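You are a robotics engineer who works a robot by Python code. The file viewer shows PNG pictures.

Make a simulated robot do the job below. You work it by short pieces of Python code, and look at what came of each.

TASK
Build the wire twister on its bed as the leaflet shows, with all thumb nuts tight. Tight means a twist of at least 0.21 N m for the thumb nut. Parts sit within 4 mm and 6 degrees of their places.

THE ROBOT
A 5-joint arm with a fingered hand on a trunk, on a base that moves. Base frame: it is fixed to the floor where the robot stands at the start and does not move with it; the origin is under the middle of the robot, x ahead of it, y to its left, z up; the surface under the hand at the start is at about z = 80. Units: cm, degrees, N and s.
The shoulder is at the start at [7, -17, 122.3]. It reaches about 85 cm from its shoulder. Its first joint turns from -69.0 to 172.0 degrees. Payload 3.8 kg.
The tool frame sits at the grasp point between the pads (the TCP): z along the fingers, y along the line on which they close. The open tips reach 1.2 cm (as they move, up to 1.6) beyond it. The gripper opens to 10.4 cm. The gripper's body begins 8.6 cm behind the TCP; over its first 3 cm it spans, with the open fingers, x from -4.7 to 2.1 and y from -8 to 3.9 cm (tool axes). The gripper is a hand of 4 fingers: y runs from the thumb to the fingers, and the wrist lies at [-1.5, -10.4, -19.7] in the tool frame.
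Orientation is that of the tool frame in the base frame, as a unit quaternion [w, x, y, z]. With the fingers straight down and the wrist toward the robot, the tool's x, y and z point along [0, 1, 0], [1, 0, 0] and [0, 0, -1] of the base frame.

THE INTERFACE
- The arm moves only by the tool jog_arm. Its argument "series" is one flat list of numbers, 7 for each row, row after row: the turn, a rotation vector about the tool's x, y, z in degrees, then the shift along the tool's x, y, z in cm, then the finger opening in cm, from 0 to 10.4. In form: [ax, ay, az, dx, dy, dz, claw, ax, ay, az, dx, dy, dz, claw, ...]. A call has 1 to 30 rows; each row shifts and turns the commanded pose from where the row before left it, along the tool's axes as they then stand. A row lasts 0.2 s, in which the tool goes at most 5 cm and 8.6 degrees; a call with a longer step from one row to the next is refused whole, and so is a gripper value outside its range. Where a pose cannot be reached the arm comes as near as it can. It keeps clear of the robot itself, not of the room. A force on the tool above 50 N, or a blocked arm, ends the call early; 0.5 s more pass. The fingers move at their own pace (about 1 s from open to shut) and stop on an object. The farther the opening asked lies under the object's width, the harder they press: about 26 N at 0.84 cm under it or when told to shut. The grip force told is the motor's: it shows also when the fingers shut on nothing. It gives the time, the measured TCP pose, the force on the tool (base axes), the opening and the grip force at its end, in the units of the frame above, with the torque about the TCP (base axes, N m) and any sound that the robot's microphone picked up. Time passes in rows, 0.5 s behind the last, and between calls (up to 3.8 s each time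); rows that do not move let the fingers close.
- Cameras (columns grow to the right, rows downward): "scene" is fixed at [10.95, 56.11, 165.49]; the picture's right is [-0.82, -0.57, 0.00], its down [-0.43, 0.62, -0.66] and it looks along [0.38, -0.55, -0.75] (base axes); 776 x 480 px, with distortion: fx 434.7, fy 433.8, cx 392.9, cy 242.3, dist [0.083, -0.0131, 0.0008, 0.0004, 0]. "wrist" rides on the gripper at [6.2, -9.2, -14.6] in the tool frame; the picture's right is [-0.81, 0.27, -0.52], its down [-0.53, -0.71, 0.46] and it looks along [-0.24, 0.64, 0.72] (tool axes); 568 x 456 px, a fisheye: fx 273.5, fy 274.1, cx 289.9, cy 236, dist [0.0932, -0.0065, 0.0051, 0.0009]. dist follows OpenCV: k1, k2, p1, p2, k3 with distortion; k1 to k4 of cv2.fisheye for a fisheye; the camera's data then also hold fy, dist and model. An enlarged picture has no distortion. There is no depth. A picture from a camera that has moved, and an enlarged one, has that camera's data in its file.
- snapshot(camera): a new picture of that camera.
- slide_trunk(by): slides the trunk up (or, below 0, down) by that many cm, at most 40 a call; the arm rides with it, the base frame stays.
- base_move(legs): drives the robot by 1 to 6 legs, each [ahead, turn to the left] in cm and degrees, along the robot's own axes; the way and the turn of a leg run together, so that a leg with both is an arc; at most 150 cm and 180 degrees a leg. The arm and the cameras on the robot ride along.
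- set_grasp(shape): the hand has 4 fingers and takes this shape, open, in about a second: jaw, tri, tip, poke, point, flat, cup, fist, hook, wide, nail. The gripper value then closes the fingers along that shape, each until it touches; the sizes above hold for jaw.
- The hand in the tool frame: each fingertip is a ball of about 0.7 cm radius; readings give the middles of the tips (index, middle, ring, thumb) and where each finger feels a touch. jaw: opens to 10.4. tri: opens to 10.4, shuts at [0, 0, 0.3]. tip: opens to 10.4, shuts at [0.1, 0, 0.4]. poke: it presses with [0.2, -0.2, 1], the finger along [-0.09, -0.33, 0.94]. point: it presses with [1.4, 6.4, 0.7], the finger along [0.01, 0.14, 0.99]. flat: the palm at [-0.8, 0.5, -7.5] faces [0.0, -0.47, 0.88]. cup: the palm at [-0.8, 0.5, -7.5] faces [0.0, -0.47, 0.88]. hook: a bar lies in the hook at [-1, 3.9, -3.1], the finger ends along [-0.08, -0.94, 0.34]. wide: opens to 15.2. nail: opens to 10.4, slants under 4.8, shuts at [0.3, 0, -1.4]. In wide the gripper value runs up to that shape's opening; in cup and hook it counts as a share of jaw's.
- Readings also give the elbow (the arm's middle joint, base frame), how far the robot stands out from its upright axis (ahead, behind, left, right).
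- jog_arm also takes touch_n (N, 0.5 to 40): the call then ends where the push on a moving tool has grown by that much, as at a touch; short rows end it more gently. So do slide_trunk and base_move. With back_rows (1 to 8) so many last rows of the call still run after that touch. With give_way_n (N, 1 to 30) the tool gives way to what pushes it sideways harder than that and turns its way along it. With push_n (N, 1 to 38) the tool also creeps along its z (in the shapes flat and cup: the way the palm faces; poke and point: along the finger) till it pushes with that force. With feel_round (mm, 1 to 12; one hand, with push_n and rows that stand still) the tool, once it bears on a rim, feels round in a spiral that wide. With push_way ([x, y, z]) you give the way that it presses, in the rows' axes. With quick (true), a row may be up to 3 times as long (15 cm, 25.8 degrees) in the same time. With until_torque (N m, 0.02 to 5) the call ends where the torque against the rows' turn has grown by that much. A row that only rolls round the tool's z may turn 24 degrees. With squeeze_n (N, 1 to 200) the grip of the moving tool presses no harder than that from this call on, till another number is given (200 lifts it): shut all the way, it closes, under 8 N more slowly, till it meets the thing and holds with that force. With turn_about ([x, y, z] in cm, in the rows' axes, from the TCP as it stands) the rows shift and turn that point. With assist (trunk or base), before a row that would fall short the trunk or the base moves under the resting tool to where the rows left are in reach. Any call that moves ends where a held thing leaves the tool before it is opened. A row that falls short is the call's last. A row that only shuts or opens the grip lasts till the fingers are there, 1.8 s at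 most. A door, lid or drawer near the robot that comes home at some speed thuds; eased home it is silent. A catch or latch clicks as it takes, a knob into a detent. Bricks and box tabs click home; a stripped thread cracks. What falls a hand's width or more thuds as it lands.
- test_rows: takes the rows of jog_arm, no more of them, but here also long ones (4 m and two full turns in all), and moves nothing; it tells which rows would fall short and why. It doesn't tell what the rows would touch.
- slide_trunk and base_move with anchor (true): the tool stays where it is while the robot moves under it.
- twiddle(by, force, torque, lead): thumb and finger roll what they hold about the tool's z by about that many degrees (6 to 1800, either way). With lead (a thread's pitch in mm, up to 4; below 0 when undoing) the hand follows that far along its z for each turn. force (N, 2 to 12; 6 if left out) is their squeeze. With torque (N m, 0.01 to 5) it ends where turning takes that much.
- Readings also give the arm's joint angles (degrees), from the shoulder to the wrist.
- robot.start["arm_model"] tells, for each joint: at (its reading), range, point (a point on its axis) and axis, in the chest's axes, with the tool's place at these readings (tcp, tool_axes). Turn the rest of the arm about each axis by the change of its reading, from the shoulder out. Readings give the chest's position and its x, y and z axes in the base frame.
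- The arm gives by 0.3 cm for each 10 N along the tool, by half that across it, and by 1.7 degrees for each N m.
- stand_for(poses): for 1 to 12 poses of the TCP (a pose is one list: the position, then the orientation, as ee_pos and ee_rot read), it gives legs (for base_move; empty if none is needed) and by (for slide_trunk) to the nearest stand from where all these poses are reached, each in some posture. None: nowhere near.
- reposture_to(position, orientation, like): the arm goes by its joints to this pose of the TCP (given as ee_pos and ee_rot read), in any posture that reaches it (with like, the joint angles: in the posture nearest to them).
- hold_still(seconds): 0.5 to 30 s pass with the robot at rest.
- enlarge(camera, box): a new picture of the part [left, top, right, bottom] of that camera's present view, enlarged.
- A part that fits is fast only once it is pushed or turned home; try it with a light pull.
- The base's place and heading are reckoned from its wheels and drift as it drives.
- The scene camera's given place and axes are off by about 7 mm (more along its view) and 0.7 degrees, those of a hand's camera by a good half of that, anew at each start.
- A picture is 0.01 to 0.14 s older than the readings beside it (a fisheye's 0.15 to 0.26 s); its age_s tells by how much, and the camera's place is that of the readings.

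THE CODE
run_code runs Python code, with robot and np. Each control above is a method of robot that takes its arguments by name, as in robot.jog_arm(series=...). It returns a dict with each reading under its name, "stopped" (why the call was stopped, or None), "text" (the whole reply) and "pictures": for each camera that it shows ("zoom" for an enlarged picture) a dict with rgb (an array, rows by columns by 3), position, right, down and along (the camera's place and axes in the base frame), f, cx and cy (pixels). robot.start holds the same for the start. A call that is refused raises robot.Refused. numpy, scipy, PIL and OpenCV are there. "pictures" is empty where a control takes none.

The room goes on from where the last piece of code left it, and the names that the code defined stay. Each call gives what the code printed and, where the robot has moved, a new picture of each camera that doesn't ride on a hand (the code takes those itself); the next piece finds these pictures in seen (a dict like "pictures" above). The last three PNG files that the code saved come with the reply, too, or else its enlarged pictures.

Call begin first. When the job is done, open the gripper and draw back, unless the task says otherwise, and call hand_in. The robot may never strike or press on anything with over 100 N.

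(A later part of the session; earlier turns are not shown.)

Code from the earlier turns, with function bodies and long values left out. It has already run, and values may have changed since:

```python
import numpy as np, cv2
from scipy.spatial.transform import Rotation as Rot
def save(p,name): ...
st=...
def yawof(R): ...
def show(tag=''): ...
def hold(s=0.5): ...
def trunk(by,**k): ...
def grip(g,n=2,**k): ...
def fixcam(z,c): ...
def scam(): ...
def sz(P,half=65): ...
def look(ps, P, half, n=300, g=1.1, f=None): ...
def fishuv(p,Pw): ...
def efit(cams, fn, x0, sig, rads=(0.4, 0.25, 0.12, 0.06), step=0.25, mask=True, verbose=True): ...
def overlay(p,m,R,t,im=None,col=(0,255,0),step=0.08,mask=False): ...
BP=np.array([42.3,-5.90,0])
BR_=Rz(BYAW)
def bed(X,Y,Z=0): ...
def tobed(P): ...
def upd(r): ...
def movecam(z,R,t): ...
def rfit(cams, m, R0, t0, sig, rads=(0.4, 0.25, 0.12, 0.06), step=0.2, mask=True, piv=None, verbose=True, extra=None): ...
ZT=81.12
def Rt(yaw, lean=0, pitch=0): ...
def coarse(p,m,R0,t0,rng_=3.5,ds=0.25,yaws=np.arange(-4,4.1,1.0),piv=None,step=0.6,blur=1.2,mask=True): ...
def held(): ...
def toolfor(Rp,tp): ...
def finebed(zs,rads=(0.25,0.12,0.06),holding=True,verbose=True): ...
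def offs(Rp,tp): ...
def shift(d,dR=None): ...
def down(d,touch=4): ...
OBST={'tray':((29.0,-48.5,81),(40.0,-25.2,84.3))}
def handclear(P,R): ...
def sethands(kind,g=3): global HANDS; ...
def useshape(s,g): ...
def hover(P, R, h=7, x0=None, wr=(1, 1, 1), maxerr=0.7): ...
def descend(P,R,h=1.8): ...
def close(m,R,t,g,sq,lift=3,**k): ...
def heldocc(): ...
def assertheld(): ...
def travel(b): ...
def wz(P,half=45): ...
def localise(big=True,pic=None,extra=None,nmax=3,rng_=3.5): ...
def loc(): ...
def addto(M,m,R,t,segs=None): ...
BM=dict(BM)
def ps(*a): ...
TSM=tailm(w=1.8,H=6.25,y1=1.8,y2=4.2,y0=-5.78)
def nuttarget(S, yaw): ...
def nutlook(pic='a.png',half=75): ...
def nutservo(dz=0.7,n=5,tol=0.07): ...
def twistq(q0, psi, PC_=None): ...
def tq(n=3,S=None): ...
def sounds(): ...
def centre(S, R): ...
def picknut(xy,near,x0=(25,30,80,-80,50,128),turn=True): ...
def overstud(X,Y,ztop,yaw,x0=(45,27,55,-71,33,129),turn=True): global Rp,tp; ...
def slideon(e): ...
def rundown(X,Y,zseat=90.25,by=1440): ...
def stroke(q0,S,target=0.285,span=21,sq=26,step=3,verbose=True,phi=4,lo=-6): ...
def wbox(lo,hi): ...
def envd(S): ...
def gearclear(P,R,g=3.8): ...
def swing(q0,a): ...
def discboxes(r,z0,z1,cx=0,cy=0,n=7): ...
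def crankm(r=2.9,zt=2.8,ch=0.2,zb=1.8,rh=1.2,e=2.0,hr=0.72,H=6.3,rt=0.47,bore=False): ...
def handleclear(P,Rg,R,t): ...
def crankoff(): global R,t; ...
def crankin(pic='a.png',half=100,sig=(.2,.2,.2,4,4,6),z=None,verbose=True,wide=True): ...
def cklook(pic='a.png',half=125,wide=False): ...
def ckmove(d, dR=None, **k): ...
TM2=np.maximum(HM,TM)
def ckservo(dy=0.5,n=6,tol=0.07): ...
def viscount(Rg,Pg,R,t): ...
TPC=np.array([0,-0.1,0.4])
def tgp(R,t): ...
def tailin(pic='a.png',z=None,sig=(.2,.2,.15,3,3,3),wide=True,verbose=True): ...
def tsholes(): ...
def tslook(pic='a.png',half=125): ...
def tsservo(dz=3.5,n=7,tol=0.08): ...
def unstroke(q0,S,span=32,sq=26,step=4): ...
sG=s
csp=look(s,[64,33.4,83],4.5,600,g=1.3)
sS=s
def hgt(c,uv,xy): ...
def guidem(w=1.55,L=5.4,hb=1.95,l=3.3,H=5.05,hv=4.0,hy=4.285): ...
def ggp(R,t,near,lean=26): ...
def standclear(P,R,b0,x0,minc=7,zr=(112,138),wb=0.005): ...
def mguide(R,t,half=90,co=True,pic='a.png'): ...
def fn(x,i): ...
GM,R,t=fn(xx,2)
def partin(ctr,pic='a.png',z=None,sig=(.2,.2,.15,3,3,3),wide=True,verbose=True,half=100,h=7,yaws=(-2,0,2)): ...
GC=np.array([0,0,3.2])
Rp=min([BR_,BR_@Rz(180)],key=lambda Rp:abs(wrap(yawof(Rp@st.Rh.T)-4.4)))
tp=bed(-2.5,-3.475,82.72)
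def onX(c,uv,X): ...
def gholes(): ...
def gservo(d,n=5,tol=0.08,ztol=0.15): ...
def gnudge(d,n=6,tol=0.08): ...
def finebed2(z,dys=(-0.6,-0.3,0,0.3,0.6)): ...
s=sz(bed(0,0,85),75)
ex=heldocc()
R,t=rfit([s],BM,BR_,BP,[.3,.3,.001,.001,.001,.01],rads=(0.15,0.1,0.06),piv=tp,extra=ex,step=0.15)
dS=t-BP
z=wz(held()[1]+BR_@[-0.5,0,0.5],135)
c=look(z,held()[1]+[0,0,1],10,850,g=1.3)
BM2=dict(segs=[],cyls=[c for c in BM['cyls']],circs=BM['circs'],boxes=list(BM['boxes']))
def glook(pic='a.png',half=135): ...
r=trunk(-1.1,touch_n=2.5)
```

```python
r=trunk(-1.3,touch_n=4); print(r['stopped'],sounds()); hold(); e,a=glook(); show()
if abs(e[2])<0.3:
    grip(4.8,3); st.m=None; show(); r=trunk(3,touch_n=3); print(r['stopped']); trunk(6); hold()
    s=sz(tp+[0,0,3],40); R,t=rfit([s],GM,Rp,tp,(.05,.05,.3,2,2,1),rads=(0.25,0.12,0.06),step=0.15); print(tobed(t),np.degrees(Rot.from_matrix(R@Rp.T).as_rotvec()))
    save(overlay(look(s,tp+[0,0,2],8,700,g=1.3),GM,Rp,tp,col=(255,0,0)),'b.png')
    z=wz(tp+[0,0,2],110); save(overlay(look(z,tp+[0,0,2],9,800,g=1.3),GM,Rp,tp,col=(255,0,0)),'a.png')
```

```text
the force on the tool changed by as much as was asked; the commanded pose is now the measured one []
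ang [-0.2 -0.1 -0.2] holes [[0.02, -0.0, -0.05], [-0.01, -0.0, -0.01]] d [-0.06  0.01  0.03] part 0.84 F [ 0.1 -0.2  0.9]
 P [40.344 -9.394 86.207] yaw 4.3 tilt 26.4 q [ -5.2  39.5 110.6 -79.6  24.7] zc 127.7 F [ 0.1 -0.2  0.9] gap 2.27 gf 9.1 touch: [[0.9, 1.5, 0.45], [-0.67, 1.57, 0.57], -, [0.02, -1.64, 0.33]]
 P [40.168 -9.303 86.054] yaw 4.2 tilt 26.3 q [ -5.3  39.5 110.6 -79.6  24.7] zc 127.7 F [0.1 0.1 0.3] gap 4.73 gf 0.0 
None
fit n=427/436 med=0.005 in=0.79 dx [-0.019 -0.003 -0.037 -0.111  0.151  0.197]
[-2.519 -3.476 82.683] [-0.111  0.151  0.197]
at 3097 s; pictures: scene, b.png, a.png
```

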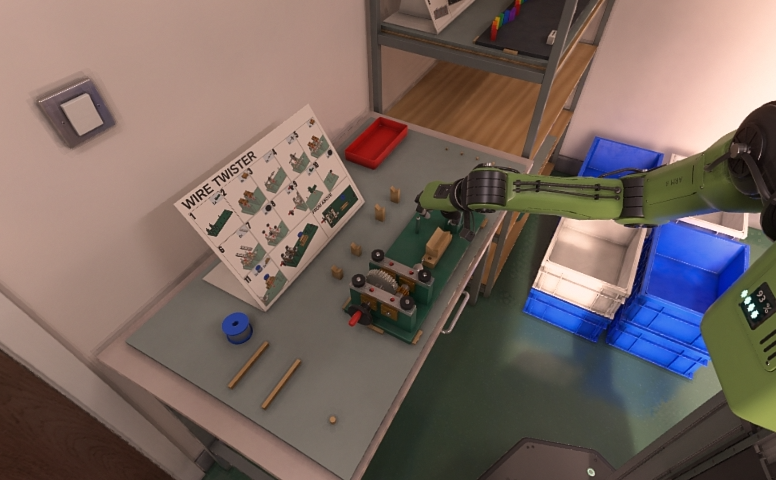

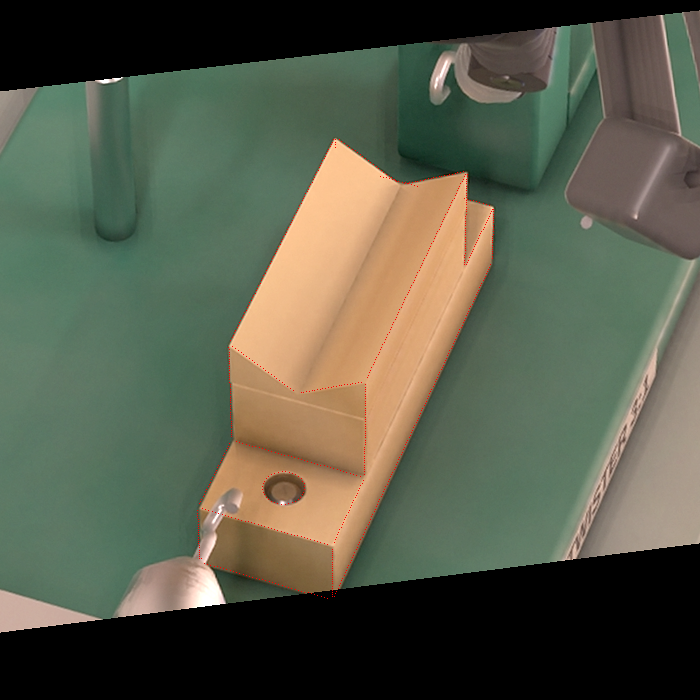

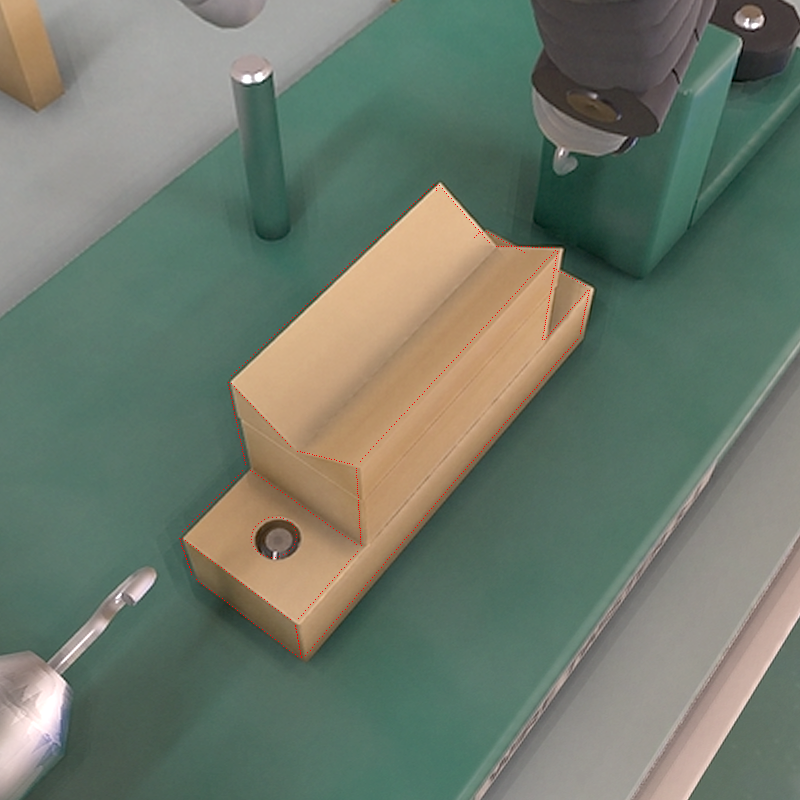

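```python
addto(BM,GM,Rp,tp); addto(BM2,GM,Rp,tp); OBST['guide']=((-4.2,-7,82),(-0.8,0,87.9)); del OBST['spool']
def spoolm(r=2.67,H=4.3,f=0.35,rc=2.25,rb=0.72):
    return dict(segs=[],circs=[((0,0,H),(0,0,1),r),((0,0,H-f),(0,0,1),r),((0,0,f),(0,0,1),r),((0,0,0),(0,0,1),r),((0,0,H),(0,0,1),rb)],cyls=[((0,0,f),(0,0,H-f),rc)],
      boxes=discboxes(r+.03,H-f,H,n=9)+discboxes(r+.03,0,f,n=9)+discboxes(rc,0,H,n=9))
def fn(x,i): return spoolm(*x[2:7]),np.eye(3),np.array([x[0],x[1],ZT])
xx=efit([sS],fn,[64.35,33.25,2.67,4.3,.35,2.25,.72],[.5,.5,.1,.3,.1,.1,.1],rads=(0.25,0.12,0.06),step=0.15); SM,R,t=fn(xx,0); SP=(R,t); save(overlay(csp,SM,R,t,col=(255,0,0)),'b.png')
trunk(6); useshape('tri',6.6)
Rg=Rt(-15); Pg=t+[0,0,2.7]-Rg@TPC; print(handclear(Pg,Rg))
b,y=standclear(Pg,Rg,(-5,55,10),(25,15,80,-75,20,127)); travel(b); x=hover(Pg,Rg,h=8,x0=y); hold(); show()
def mspool(R,t,half=70,pic='a.png'):
    c=t+[0,0,2.5]; z=wz(c,half); R,t,info=coarse(z,SM,R,t,rng_=1.4,ds=0.1,yaws=[0],step=0.2,blur=2); print(info,end=' ')
    R,t=rfit([z],SM,R,t,(1,1,0.02,0.001,0.001,.01),rads=(0.2,0.1,0.06),step=0.15); print(t); st.z=z; save(overlay(look(z,c,5,600,g=1.3),SM,R,t,col=(255,0,0)),pic); return R,t
SP2=mspool(*SP)
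```

```text
fit n=321 med=0.008 x [64.562 33.151  2.695  3.959  0.321  2.29   0.618] sd [0.012 0.007 0.006 0.026 0.031 0.011 0.025]
{'table': (1.9, 3), 'leaf': (2.1, 22), 'leaf2': (2.7, 22)}
stand [-5.6 50.3 13.9] [ 31.  17.  75. -73.  24. 125.] err 0.00 gap 2.0 {'table': (1.9, 9), 'leaf': (2.1, 28), 'leaf2': (2.7, 28)}
legs [[0.0, 47.7], [38.8, 0.0], [0.0, -58.4]] clear 19
base at [-5.244 49.838 13.978] goal [-5.643 50.296 13.855]
leaf n 642 dx [0.31  0.266 0.    0.321] med 0.20 base [-5.187 49.825 14.286]
 P [64.568 33.184 92.369] yaw -15.1 tilt 0.2 q [ 30.8  17.1  77.5 -75.1  24.9] zc 132.0 F [-0.4  0.   0.1] gap 6.49 gf 0.0 
(0.96, 0.0, array([0., 0.])) fit n=246/258 med=0.007 in=0.77 dx [ 0.03  -0.053  0.005 -0.     0.     0.   ]
[64.593 33.098 81.125]
at 3116 s; pictures: scene, b.png, a.png
```

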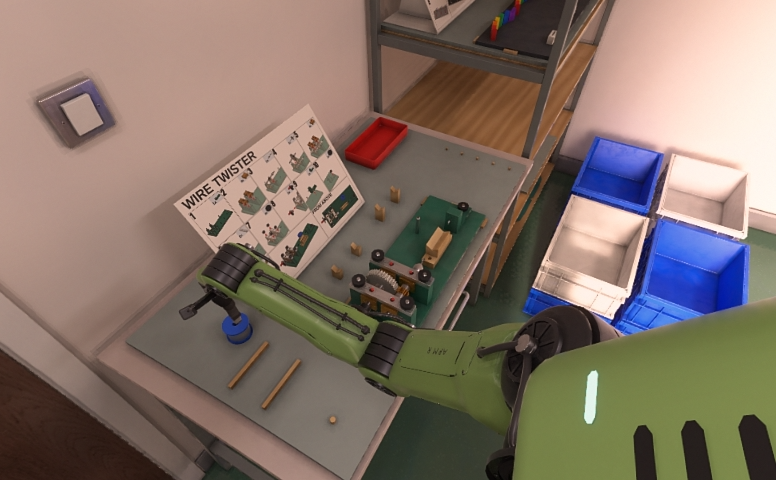

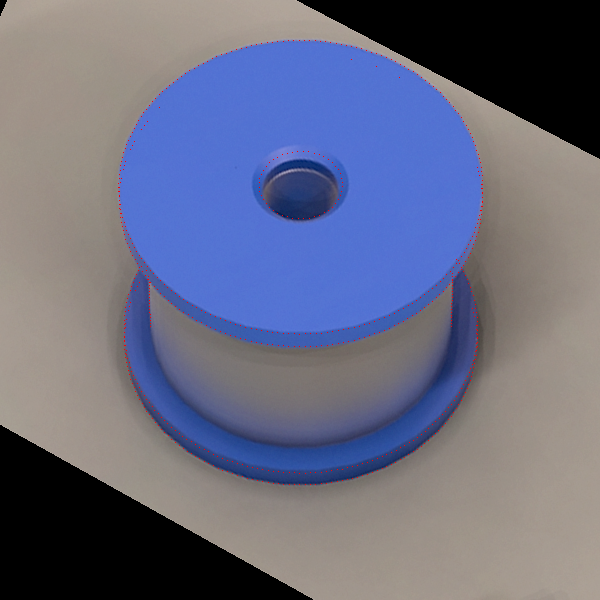

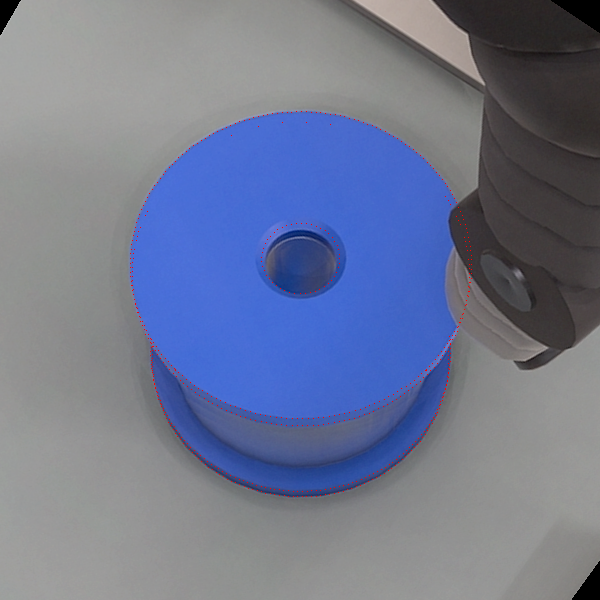

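```python
SM=spoolm(2.695,3.97,0.32,2.29,0.72); R,t=SP2; Pg=t+[0,0,2.5]-Rg@TPC
descend(Pg,Rg); close(SM,R,t,0.0,10,lift=1.2); hold(2); show()
SC=np.array([0,0,2.5]); partin(SC,yaws=(0,),h=5,half=85,sig=(.25,.25,.15,3,3,.01)); hold(4); partin(SC,yaws=(0,),h=5,half=85,wide=False,sig=(.2,.2,.15,3,3,.01))
```

```text
grasp err [0.088 0.016 0.145] [ 0.094  0.064 -0.094]
closed P [64.715 32.984 84.019] yaw -15.1 tilt 0.1 q [ 31.   17.1  76.9 -74.6  24.8] zc 123.8 F [0.2 0.1 0.4] gap 3.98 gf 9.8 touch: [[0.78, 2.1, 0.47], [-0.86, 2.08, 0.29], -, [-0.04, -2.29, -0.11]]
F [-0.05  0.01 -2.69] tips [[0.93, 2.65, 0.3], [-0.89, 2.5, 0.28], [-2.48, -0.48, -6.66], [0.02, -2.75, 0.29]]
 P [64.651 33.043 85.249] yaw -15.0 tilt 0.1 q [ 31.2  17.2  77.3 -75.3  24.8] zc 124.7 F [ 0.1 -0.2 -3.1] gap 3.98 gf 10.1 touch: [[0.81, 2.14, 0.4], [-0.81, 2.11, 0.3], -, [-0.04, -2.38, -0.05]]
pinch on part [0.19 0.01 2.48] tilt [ 0.2 -0.1] yaw 90.1 q 191 0.67
pinch on part [0.19 0.   2.51] tilt [ 0.6 -0.7] yaw 90.1 q 198 0.62
at 3130 s; pictures: scene, a.png
```

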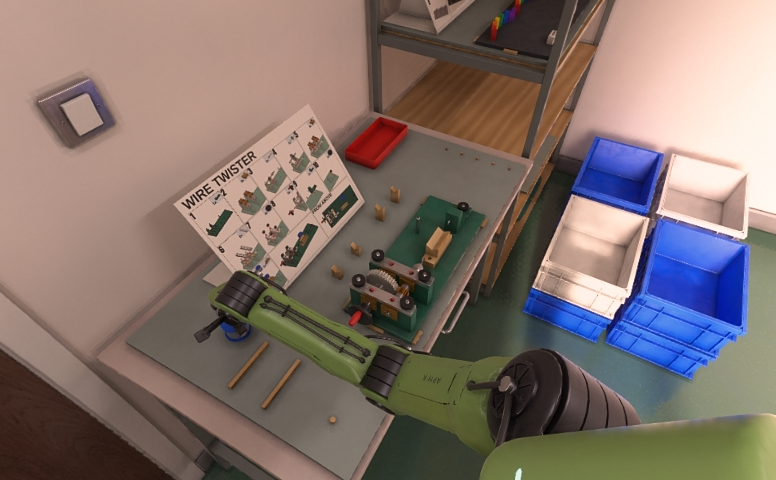

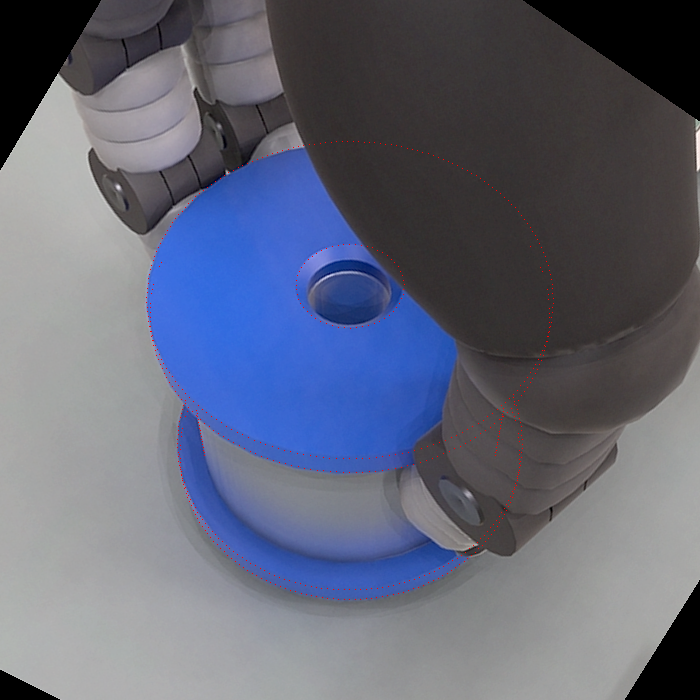

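```python
grip(0,2,squeeze_n=12); trunk(20); assertheld(); partin(SC,yaws=(0,),h=5,half=85,wide=False,sig=(.2,.2,.15,3,3,.01))
Rp,tp=nuttarget(bed(4.787,-6.964,82.72),-38); P,R_=toolfor(Rp,tp); sethands('tri',6.2); print(yawof(R_),handclear(P,R_))
b,y=standclear(P,R_,(-12,22,3),(20,20,90,-80,35,125)); travel(b); partin(SC,yaws=(0,),h=5,half=85,wide=False,sig=(.2,.2,.15,3,3,.01))
Rp,tp=nuttarget(tp,-38); P,R_=toolfor(Rp,tp); x=hover(P,R_,h=11,x0=y); hold(); localise(big=False,extra=heldocc()); show(); print(offs(Rp,tp))
z=wz(tp+[0,0,6],120); c=look(z,tp+[0,0,6],10,800,g=1.3); save(overlay(c,SM,*held(),im=overlay(c,BM,BR_,BP),col=(255,0,0)),'a.png')
s=sz(tp+[0,0,7],45); c=look(s,tp+[0,0,7],10,800,g=1.3); save(overlay(c,SM,*held(),im=overlay(c,BM,BR_,BP),col=(255,0,0)),'b.png')
```

```text
pinch on part [0.21 0.07 2.52] tilt [ 1.1 -0.6] yaw 90.1 q 188 0.66
-38.00254620207062 {'table': (3.3, 0), 'spin': (1.6, 20), 'tail': (3.1, 21), 'guide': (1.1, 2)}
stand [-11.8  22.6   3.4] [ 21.  25.  89. -81.  38. 126.] err 0.00 gap 13.1 {'table': (3.3, 6), 'ped': (7.3, 24), 'v3': (5.2, 10), 'v4': (7.9, 11), 'ped2': (7.7, 24), 'spin': (1.6, 26), 'tail': (3.1, 27), 'guide': (1.1, 8)}
legs [[0.0, 37.0], [-35.9, 0.0], [0.0, -47.9], [16.0, 0.0]] clear 19
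base at [-11.309  23.031   3.169] goal [-11.839  22.609   3.396]
leaf n 1139 dx [-0.761  0.062 -0.    -0.427] med 0.54 base [-11.991  23.298   2.741]
coarse (0.62, -0.5, array([-0.3,  0.3])) loc q 3090 0.26 base [-11.795  22.594   3.142] Dz -0.07
pinch on part [0.21 0.07 2.54] tilt [-6.9  0.9] yaw 102.4 q 186 0.66
loc q 781 0.44 base [-11.844  22.851   2.926] Dz 0.00
 P [ 47.886 -12.663  96.972] yaw -38.4 tilt 1.1 q [ 21.9  24.5  90.  -82.3  38. ] zc 135.8 F [ 0.  -0.3 -2.6] gap 3.61 gf 12.3 touch: [[0.77, 2.15, 0.42], [-0.82, 2.13, 0.38], -, [-0.03, -2.19, 0.11]]
(array([-0.015, -0.1  , 11.306]), array([ 0.116, -0.17 , -0.4  ]))
Traceback (most recent call last):
  File "code268", line 6, in <module>
    s=sz(tp+[0,0,7],45); c=look(s,tp+[0,0,7],10,800,g=1.3); save(overlay(c,SM,*held(),im=overlay(c,BM,BR_,BP),col=(255,0,0)),'b.png')
  File "code14", line 9, in fixcam
    z=dict(z); Rc=orth(camR(z).T); z['position']=np.asarray(z['position'])+Rc@c[:3]; R=Rc@Rot.from_rotvec(np.radians(c[3:6])).as_matrix()
                                                                                          ~~~~~~~~~~~~~~~^^^^^^^^^^^^^^^^^^^^
ValueError: Expected `rot_vec` to have shape (3,) or (N, 3), got (0,)
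at 3151 s; pictures: scene, a.png
```

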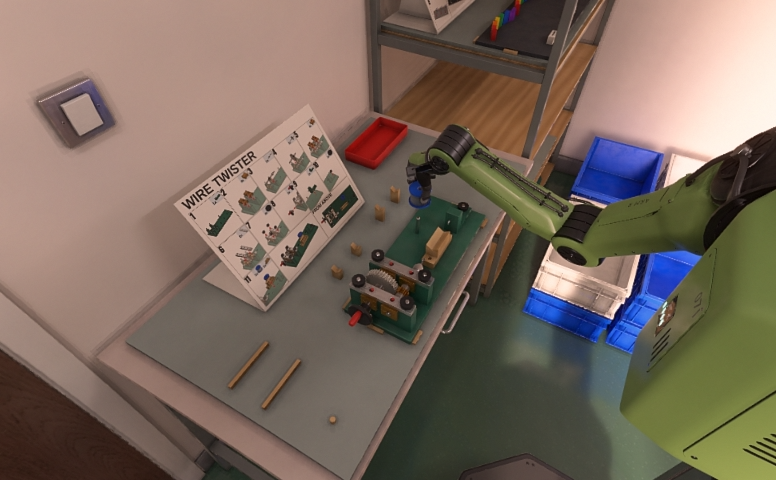

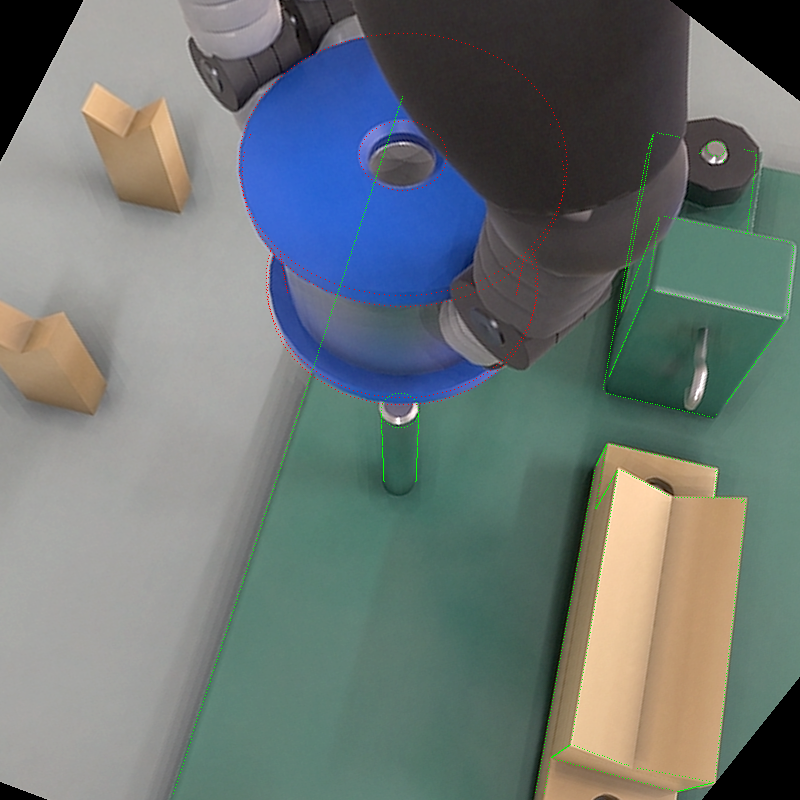

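```python
import subprocess, glob, os
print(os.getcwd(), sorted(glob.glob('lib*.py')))
print(subprocess.run("grep -n 'SC' lib*.py | head -40",shell=True,capture_output=True,text=True).stdout)
print(SC)
for n in ['sG','sS','sC']:
    if n in globals():
        z=globals()[n]; print(n,type(z), {k:(v if k!='rgb' else v.shape) for k,v in z.items()} if isinstance(z,dict) else '')
print({k:(v if k!='rgb' else v.shape) for k,v in robot.start['pictures']['scene'].items()})
```

```text
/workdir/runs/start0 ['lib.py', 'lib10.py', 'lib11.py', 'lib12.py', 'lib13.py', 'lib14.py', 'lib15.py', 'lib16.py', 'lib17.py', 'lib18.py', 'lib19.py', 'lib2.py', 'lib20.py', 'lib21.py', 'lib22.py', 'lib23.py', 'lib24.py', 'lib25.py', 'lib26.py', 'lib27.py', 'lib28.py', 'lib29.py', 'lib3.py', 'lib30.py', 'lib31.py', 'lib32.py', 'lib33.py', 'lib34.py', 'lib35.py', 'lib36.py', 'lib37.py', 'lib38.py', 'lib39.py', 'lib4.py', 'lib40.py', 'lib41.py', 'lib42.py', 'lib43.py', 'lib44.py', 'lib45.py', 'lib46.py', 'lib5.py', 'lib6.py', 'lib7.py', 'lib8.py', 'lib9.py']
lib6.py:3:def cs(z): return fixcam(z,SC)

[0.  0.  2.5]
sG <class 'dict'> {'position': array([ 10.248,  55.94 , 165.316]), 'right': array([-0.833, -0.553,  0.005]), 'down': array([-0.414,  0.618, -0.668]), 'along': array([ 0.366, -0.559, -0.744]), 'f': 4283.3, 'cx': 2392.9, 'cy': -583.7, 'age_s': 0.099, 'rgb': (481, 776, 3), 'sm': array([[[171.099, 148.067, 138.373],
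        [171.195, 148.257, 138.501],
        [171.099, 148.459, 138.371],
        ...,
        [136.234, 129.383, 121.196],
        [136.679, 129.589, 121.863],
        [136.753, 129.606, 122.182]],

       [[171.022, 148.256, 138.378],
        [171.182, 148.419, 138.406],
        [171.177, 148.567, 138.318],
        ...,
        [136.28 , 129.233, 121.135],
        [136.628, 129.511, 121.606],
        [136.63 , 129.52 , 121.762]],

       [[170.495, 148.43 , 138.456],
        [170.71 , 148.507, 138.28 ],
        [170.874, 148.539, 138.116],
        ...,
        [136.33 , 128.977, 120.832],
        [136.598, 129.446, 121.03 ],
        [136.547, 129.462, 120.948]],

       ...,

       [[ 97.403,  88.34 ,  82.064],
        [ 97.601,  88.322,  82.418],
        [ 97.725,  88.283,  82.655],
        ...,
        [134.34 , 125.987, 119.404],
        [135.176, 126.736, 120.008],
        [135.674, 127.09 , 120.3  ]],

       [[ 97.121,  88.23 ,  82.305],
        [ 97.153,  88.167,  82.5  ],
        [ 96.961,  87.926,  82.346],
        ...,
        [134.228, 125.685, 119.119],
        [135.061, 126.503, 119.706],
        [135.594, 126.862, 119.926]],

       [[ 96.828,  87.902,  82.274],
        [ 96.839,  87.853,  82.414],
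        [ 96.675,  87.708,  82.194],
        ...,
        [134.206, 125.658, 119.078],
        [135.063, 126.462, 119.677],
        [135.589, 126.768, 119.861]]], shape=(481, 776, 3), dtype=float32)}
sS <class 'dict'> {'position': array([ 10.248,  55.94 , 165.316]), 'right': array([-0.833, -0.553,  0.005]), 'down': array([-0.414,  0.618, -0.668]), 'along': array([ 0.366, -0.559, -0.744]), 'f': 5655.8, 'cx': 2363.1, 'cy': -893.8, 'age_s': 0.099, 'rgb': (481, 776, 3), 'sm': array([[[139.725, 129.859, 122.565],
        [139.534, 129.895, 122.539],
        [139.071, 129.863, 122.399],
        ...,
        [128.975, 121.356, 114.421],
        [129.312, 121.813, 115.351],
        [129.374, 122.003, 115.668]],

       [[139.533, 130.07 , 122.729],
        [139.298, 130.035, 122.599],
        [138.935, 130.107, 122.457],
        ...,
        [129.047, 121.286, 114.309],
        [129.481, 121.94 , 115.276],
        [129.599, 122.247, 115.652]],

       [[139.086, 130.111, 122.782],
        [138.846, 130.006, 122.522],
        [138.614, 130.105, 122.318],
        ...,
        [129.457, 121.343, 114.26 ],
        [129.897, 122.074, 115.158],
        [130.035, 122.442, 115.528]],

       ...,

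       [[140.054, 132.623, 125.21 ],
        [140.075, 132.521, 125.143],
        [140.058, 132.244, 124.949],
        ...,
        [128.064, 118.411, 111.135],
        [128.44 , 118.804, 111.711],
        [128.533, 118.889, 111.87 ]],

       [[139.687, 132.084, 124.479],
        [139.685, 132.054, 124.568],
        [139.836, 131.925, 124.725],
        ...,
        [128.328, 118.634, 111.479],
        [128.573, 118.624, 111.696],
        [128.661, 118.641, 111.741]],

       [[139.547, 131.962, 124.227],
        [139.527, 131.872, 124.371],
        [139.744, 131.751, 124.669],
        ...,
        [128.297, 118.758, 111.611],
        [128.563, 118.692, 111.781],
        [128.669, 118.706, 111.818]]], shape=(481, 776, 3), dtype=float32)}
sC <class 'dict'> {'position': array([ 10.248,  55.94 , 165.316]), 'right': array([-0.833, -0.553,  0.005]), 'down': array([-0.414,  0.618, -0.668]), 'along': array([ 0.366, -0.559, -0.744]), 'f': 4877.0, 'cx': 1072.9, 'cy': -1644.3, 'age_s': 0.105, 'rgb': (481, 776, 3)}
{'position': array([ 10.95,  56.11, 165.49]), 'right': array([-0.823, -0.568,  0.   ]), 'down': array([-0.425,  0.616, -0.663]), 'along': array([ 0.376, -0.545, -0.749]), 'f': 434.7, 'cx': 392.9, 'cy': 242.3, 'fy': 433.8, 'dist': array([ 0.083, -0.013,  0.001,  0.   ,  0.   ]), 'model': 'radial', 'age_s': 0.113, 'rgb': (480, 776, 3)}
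at 3151 s; pictures: none, as the robot has not moved
```

```python
ps('fixcam'); 
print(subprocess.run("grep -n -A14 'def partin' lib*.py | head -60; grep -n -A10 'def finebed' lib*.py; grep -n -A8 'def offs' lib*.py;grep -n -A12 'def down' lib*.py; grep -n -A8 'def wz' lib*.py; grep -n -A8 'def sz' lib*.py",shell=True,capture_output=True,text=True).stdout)
```

```text
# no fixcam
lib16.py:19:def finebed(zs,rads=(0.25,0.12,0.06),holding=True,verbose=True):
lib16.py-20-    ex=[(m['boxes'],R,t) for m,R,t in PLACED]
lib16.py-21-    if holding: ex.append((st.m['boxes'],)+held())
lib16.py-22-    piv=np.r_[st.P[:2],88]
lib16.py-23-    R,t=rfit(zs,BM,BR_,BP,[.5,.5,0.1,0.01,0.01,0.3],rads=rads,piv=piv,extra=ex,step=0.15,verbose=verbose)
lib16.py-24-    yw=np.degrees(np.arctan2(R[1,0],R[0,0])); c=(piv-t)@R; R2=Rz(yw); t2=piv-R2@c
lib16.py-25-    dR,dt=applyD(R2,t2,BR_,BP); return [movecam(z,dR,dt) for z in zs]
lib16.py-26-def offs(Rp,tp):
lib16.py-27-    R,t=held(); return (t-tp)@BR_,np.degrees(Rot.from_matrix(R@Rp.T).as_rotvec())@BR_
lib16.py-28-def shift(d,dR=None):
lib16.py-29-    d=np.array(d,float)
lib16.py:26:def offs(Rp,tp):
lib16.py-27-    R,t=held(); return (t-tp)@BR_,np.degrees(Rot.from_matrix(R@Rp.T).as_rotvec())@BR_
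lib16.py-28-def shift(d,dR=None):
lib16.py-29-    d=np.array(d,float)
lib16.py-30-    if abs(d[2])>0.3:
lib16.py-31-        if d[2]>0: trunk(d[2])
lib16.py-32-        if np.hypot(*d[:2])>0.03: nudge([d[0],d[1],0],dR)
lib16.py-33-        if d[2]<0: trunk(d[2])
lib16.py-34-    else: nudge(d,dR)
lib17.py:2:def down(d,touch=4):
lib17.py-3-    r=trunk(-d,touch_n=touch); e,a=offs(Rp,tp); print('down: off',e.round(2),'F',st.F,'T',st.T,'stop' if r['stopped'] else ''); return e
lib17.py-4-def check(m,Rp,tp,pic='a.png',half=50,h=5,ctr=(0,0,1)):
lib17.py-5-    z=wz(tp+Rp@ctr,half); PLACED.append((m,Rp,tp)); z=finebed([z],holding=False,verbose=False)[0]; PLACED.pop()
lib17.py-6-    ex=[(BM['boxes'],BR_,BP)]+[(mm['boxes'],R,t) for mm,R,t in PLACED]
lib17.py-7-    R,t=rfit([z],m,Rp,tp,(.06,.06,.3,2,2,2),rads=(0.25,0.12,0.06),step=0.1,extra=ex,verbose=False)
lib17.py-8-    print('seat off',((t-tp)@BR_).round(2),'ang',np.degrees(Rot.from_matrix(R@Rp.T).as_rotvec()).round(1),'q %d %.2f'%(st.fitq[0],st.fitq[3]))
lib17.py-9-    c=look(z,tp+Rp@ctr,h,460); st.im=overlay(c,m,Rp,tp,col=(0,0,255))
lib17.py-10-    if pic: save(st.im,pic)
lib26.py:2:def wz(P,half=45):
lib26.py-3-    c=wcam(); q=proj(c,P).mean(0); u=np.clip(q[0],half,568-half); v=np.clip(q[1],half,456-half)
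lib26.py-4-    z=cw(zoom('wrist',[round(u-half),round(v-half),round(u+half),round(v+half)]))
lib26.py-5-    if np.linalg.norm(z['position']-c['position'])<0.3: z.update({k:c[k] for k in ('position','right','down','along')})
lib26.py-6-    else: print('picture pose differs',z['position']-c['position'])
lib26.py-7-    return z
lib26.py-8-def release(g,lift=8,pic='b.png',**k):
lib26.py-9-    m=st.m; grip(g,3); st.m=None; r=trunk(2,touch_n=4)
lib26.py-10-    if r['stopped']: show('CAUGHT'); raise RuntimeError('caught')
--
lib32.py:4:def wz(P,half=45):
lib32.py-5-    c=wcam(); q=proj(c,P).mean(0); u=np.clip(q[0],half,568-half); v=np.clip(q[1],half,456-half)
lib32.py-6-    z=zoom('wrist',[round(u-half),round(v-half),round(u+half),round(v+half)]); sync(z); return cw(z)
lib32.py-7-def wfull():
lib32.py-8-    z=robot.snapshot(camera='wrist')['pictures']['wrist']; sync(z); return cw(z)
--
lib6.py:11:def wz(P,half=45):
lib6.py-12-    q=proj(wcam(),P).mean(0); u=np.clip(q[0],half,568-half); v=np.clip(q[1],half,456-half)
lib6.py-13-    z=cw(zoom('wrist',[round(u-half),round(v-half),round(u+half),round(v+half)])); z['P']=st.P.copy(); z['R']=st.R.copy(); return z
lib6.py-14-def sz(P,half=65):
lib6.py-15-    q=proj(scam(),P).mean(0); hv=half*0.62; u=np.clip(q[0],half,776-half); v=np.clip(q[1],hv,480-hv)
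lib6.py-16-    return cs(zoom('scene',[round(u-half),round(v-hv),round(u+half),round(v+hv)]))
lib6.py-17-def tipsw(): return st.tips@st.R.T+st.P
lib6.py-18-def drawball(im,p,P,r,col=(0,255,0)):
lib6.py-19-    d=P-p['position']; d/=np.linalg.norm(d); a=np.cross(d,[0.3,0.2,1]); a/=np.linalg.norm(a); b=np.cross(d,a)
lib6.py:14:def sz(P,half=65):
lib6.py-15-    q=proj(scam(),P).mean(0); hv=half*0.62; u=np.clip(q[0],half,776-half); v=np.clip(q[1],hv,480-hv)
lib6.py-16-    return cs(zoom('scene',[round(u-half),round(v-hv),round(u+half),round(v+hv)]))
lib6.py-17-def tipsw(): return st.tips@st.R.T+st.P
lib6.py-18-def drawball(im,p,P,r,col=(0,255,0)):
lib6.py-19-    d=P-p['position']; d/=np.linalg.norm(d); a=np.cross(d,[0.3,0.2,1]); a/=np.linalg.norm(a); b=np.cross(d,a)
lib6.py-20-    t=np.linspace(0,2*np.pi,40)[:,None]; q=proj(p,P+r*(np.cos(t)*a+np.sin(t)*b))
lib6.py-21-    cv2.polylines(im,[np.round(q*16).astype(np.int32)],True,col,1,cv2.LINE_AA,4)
at 3151 s; pictures: none, as the robot has not moved
```

```python
from scipy.optimize import least_squares
raw=robot.start['pictures']['scene']
def res(x):
    z=fixcam(dict(raw),x)
    return np.r_[z['position']-sG['position'],50*(z['right']-sG['right']),50*(z['along']-sG['along']),50*(z['down']-sG['down'])]
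s=least_squares(res,np.zeros(6)+1e-3); print(s.x,s.cost)
SC=s.x.copy()
print(scam()['position'])
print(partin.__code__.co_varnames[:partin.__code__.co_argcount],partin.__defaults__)
show('now'); print(offs(Rp,tp))
```

```text
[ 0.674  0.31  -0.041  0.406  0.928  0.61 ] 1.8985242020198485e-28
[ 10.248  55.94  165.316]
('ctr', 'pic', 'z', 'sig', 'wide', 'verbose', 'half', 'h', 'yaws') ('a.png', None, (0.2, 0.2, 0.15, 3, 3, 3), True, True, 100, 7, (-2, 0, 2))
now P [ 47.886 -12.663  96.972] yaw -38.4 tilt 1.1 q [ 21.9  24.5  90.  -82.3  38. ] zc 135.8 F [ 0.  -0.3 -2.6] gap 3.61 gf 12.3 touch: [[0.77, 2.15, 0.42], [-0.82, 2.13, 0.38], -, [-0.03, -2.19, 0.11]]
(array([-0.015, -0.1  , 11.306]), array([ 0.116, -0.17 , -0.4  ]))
at 3151 s; pictures: none, as the robot has not moved
```

```python
SPC=np.array([0,0,2.5])
e=down(4.6,touch=3)
z=wz(bed(4.787,-6.964,88.5),110)
z=finebed([dict(z,hm=TM2)])[0]
partin(SPC,z=z,yaws=(0,),wide=False,sig=(.1,.1,.1,2,2,.01))
print(offs(Rp,tp))
c=look(z,bed(4.787,-6.964,87.5),9,700)
im=overlay(c,BM,BR_,BP,col=(0,0,255)); im=overlay(c,SM,*held(),im=im,col=(0,255,0)); save(im,'b.png')
s=sz(bed(4.787,-6.964,88.5),45); save(s['rgb'],'c.png')
```

```text
down: off [-0.08  0.16  6.53] F [-0.1  0.4 -3.1] T [-0.01 -0.02  0.  ] 
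fit n=461/490 med=0.015 in=0.44 dx [-0.039  0.236 -0.026  0.001  0.001  0.161]
pinch on part [0.2  0.07 2.54] tilt [0.7 0.3] yaw 66.3 q 197 0.56
(array([-0.054, -0.199,  6.587]), array([-0.21 ,  0.737, -0.451]))
at 3154 s; pictures: scene, a.png, b.png, c.png
```

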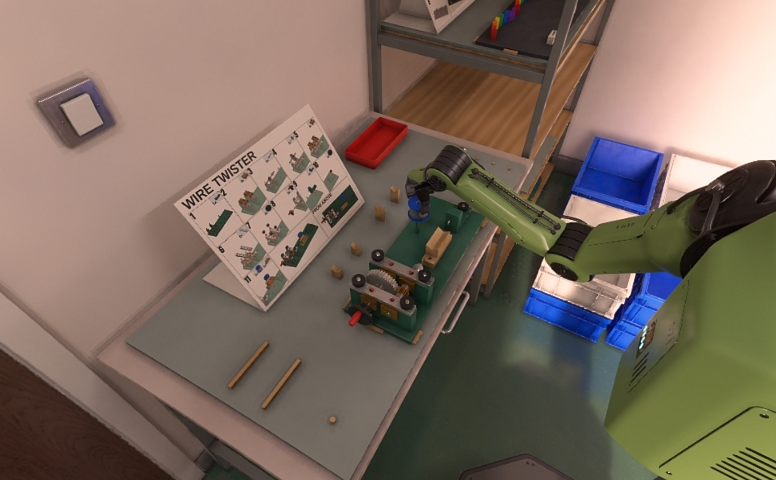

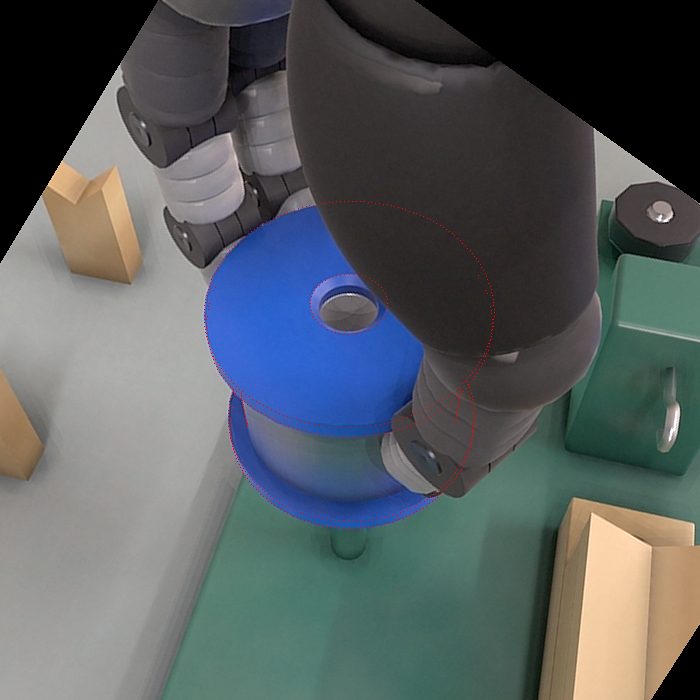

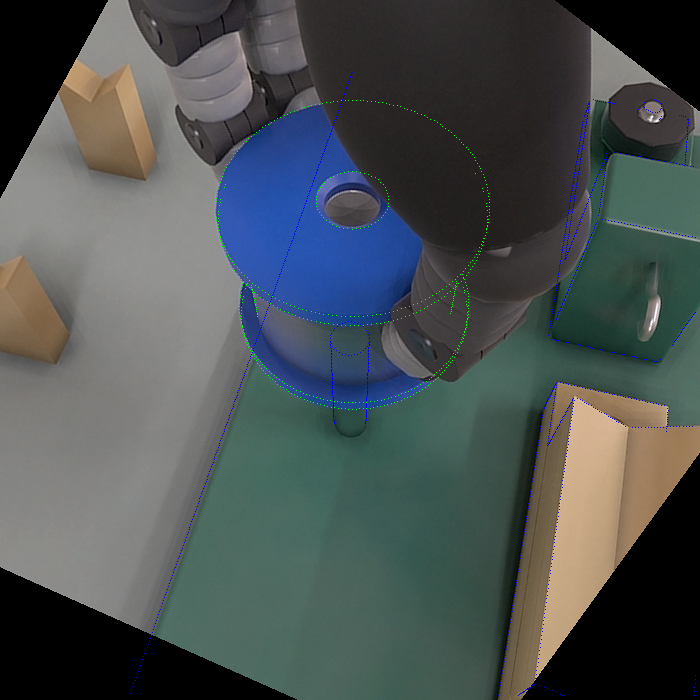

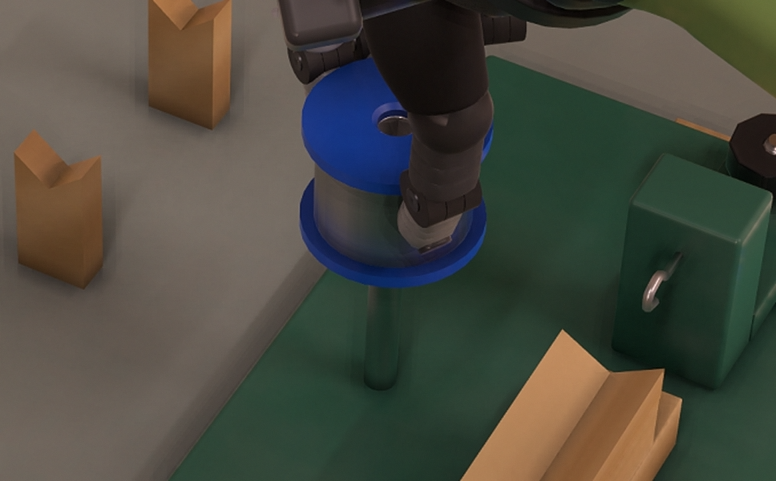

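```python
z=wz(bed(4.787,-6.964,88.5),110)
z=finebed([dict(z,hm=TM2)])[0]
print(offs(Rp,tp))
c=look(z,bed(4.787,-6.964,83.2),2,500)
im=overlay(c,BM,BR_,BP,col=(255,0,0)); 
c2=look(z,bed(-1,-10,85.2),5,500)
im2=overlay(c2,BM,BR_,BP,col=(255,0,0)); 
save(np.hstack([np.clip(im.astype(float)*1.8,0,255).astype(np.uint8),im2]),'b.png')
```

```text
fit n=484/507 med=0.014 in=0.48 dx [-0.005 -0.03  -0.034  0.001  0.001 -0.02 ]
(array([-0.046, -0.17 ,  6.621]), array([-0.21 ,  0.737, -0.431]))
at 3154 s; pictures: b.png
```

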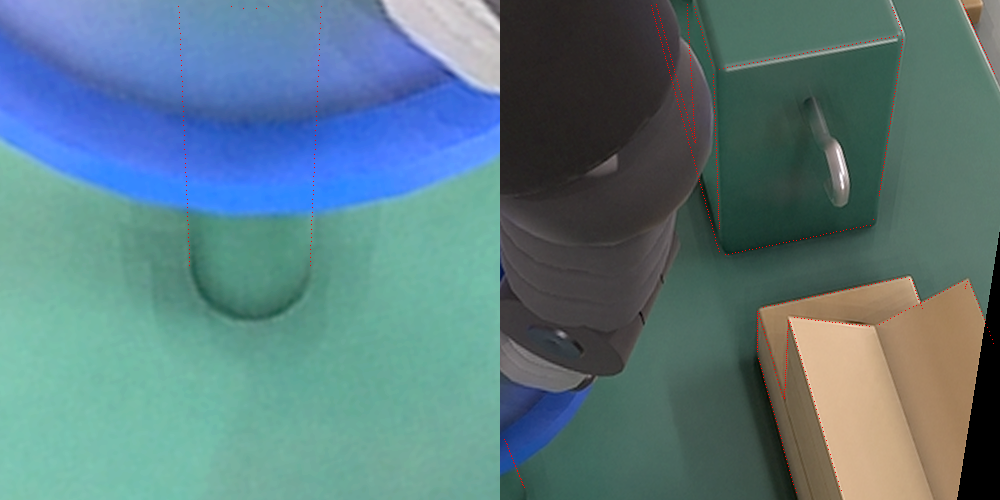

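```python
e,a=offs(Rp,tp); shift([-e[0],-e[1],0]); print(offs(Rp,tp))
e=down(0.7,touch=2.5)
z=wz(bed(4.787,-6.964,88.0),110)
z=finebed([dict(z,hm=TM2)])[0]
print(offs(Rp,tp))
```

```text
(array([-0.001,  0.019,  6.702]), array([-0.172,  0.75 , -0.121]))
down: off [ 0.   -0.1   5.95] F [ 0.3 -0.1 -2.7] T [ 0.   -0.02 -0.01] 
fit n=476/488 med=0.015 in=0.47 dx [-0.078 -0.163 -0.012 -0.     0.001 -0.076]
(array([ 0.084, -0.011,  6.006]), array([-0.219,  0.925,  0.059]))
at 3156 s; pictures: scene, 3285_zoom.png
```

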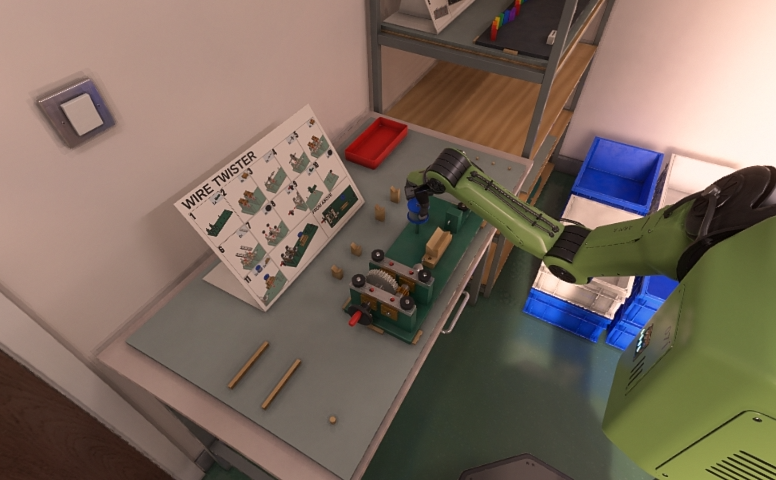

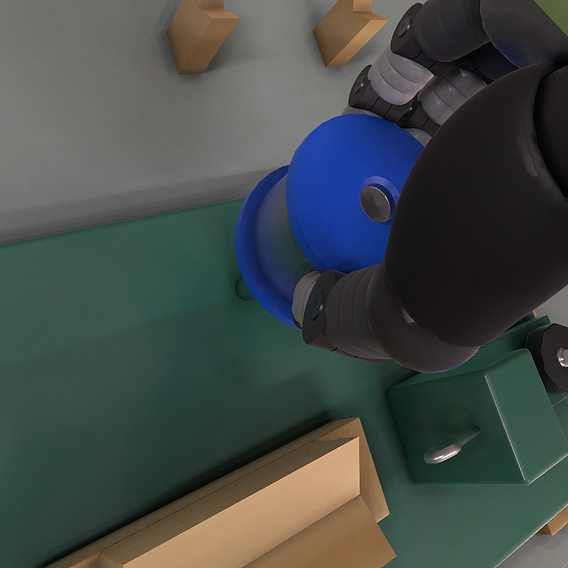

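```python
for d in (0.7,0.7,0.8):
    e0=offs(Rp,tp)[0]
    e=down(d,touch=2.5)
    if e0[2]-e[2]<d-0.25 or st.F[2]>-1.0: break
show('x')
z=wz(bed(4.787,-6.964,87.0),110)
z=finebed([dict(z,hm=TM2)])[0]
partin(SPC,z=z,yaws=(0,),wide=False,sig=(.1,.1,.1,2,2,.01))
print(offs(Rp,tp))
```

```text
down: off [0.16 0.13 5.3 ] F [-0.1  0.3 -3.2] T [-0.03  0.   -0.04] 
down: off [0.01 0.15 4.59] F [-0.7  0.8 -2.4] T [ 0.02 -0.01  0.  ] 
down: off [0.08 0.25 3.81] F [ 1.1  1.2 -3.1] T [-0.01  0.05  0.04] 
x P [ 47.991 -12.276  89.473] yaw -37.9 tilt 1.3 q [ 22.2  24.3  90.  -82.5  37.4] zc 128.3 F [ 1.1  1.2 -3.1] gap 3.16 gf 11.5 touch: [[0.75, 1.92, 0.38], [-0.63, 2.16, 0.74], -, [0.02, -2.15, 0.25]]
fit n=409/413 med=0.009 in=0.57 dx [ 0.107  0.006 -0.     0.001  0.    -0.049]
pinch on part [0.29 0.22 2.6 ] tilt [-2.  -1.3] yaw 67.0 q 158 0.43
(array([0.054, 0.1  , 3.739]), array([ 1.173, -2.054,  0.237]))
at 3159 s; pictures: scene, a.png
```

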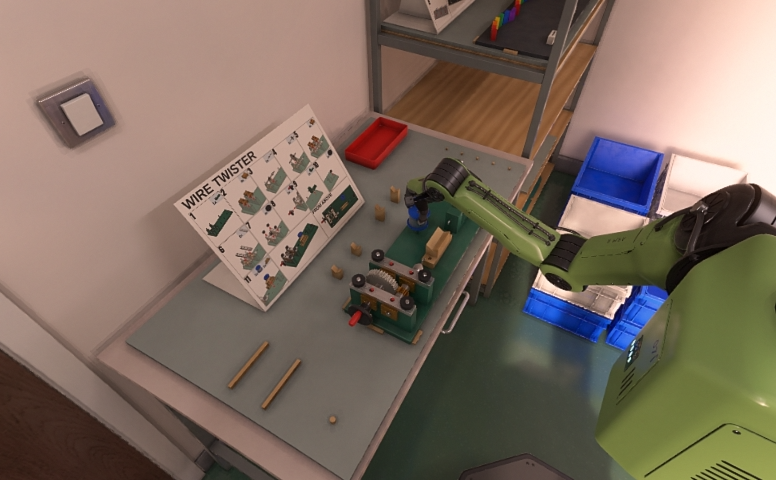

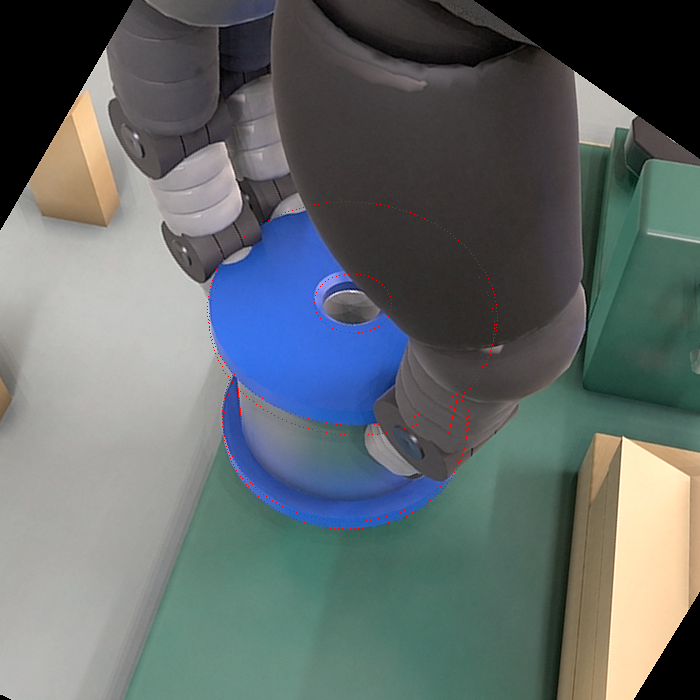

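```python
for d in (1.0,1.0,1.0,0.5):
    e0=offs(Rp,tp)[0]
    e=down(d,touch=3)
    show('x')
    if e0[2]-e[2]<d-0.25 or st.F[2]>-0.5 or np.hypot(*st.F[:2])>4: break
z=wz(bed(4.787,-6.964,85.0),110)
z=finebed([dict(z,hm=TM2)])[0]
partin(SPC,z=z,yaws=(0,),wide=False,sig=(.2,.2,.2,3,3,.01))
print(offs(Rp,tp))
s=sz(bed(4.787,-6.964,85.5),45); save(s['rgb'],'c.png')
```

```text
down: off [0.02 0.13 2.74] F [ 0.6  1.3 -0.9] T [ 0.   -0.01  0.01] 
x P [ 47.944 -12.37   88.474] yaw -37.9 tilt 1.3 q [ 22.1  24.3  89.8 -82.2  37.4] zc 127.4 F [ 0.6  1.3 -0.9] gap 3.1 gf 12.1 touch: [[0.79, 1.94, 0.3], [-0.59, 2.14, 0.91], -, [0.04, -2.08, 0.24]]
down: off [-0.02  0.16  1.94] F [ 0.3  3.3 -1.8] T [-0.08 -0.02  0.04] 
x P [ 47.897 -12.344  87.674] yaw -37.9 tilt 1.3 q [ 22.1  24.3  90.  -82.2  37.5] zc 126.5 F [ 0.3  3.3 -1.8] gap 3.11 gf 12.5 touch: [[0.75, 1.92, 0.36], [-0.66, 1.99, 0.88], -, [0.04, -2.03, 0.14]]
down: off [-0.15  0.24  0.81] F [ 0.5  3.7 -1. ] T [ 0.   -0.01  0.04] 
x P [ 47.765 -12.267  86.544] yaw -37.9 tilt 1.3 q [ 22.2  24.4  90.1 -82.5  37.5] zc 125.4 F [ 0.5  3.7 -1. ] gap 3.1 gf 12.1 touch: [[0.8, 1.95, 0.28], [-0.66, 2.09, 0.82], -, [0.08, -2.07, 0.17]]
down: off [-0.01  0.08  0.36] F [ 0.8  4.3 -1.9] T [-0.02 -0.09 -0.04] 
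x P [ 47.908 -12.416  86.094] yaw -37.9 tilt 1.3 q [ 22.   24.4  90.1 -82.2  37.5] zc 125.0 F [ 0.8  4.3 -1.9] gap 3.1 gf 11.9 touch: [[0.84, 1.93, 0.29], [-0.57, 2.09, 0.96], -, [-0.02, -2.11, 0.19]]
fit n=373/385 med=0.015 in=0.46 dx [ 0.    -0.024 -0.022 -0.001  0.001 -0.452]
pinch on part [0.24 0.25 2.68] tilt [ 0.5 -1.2] yaw 67.4 q 195 0.56
(array([0.004, 0.117, 0.307]), array([1.267, 0.348, 0.603]))
at 3163 s; pictures: scene, a.png, c.png
```

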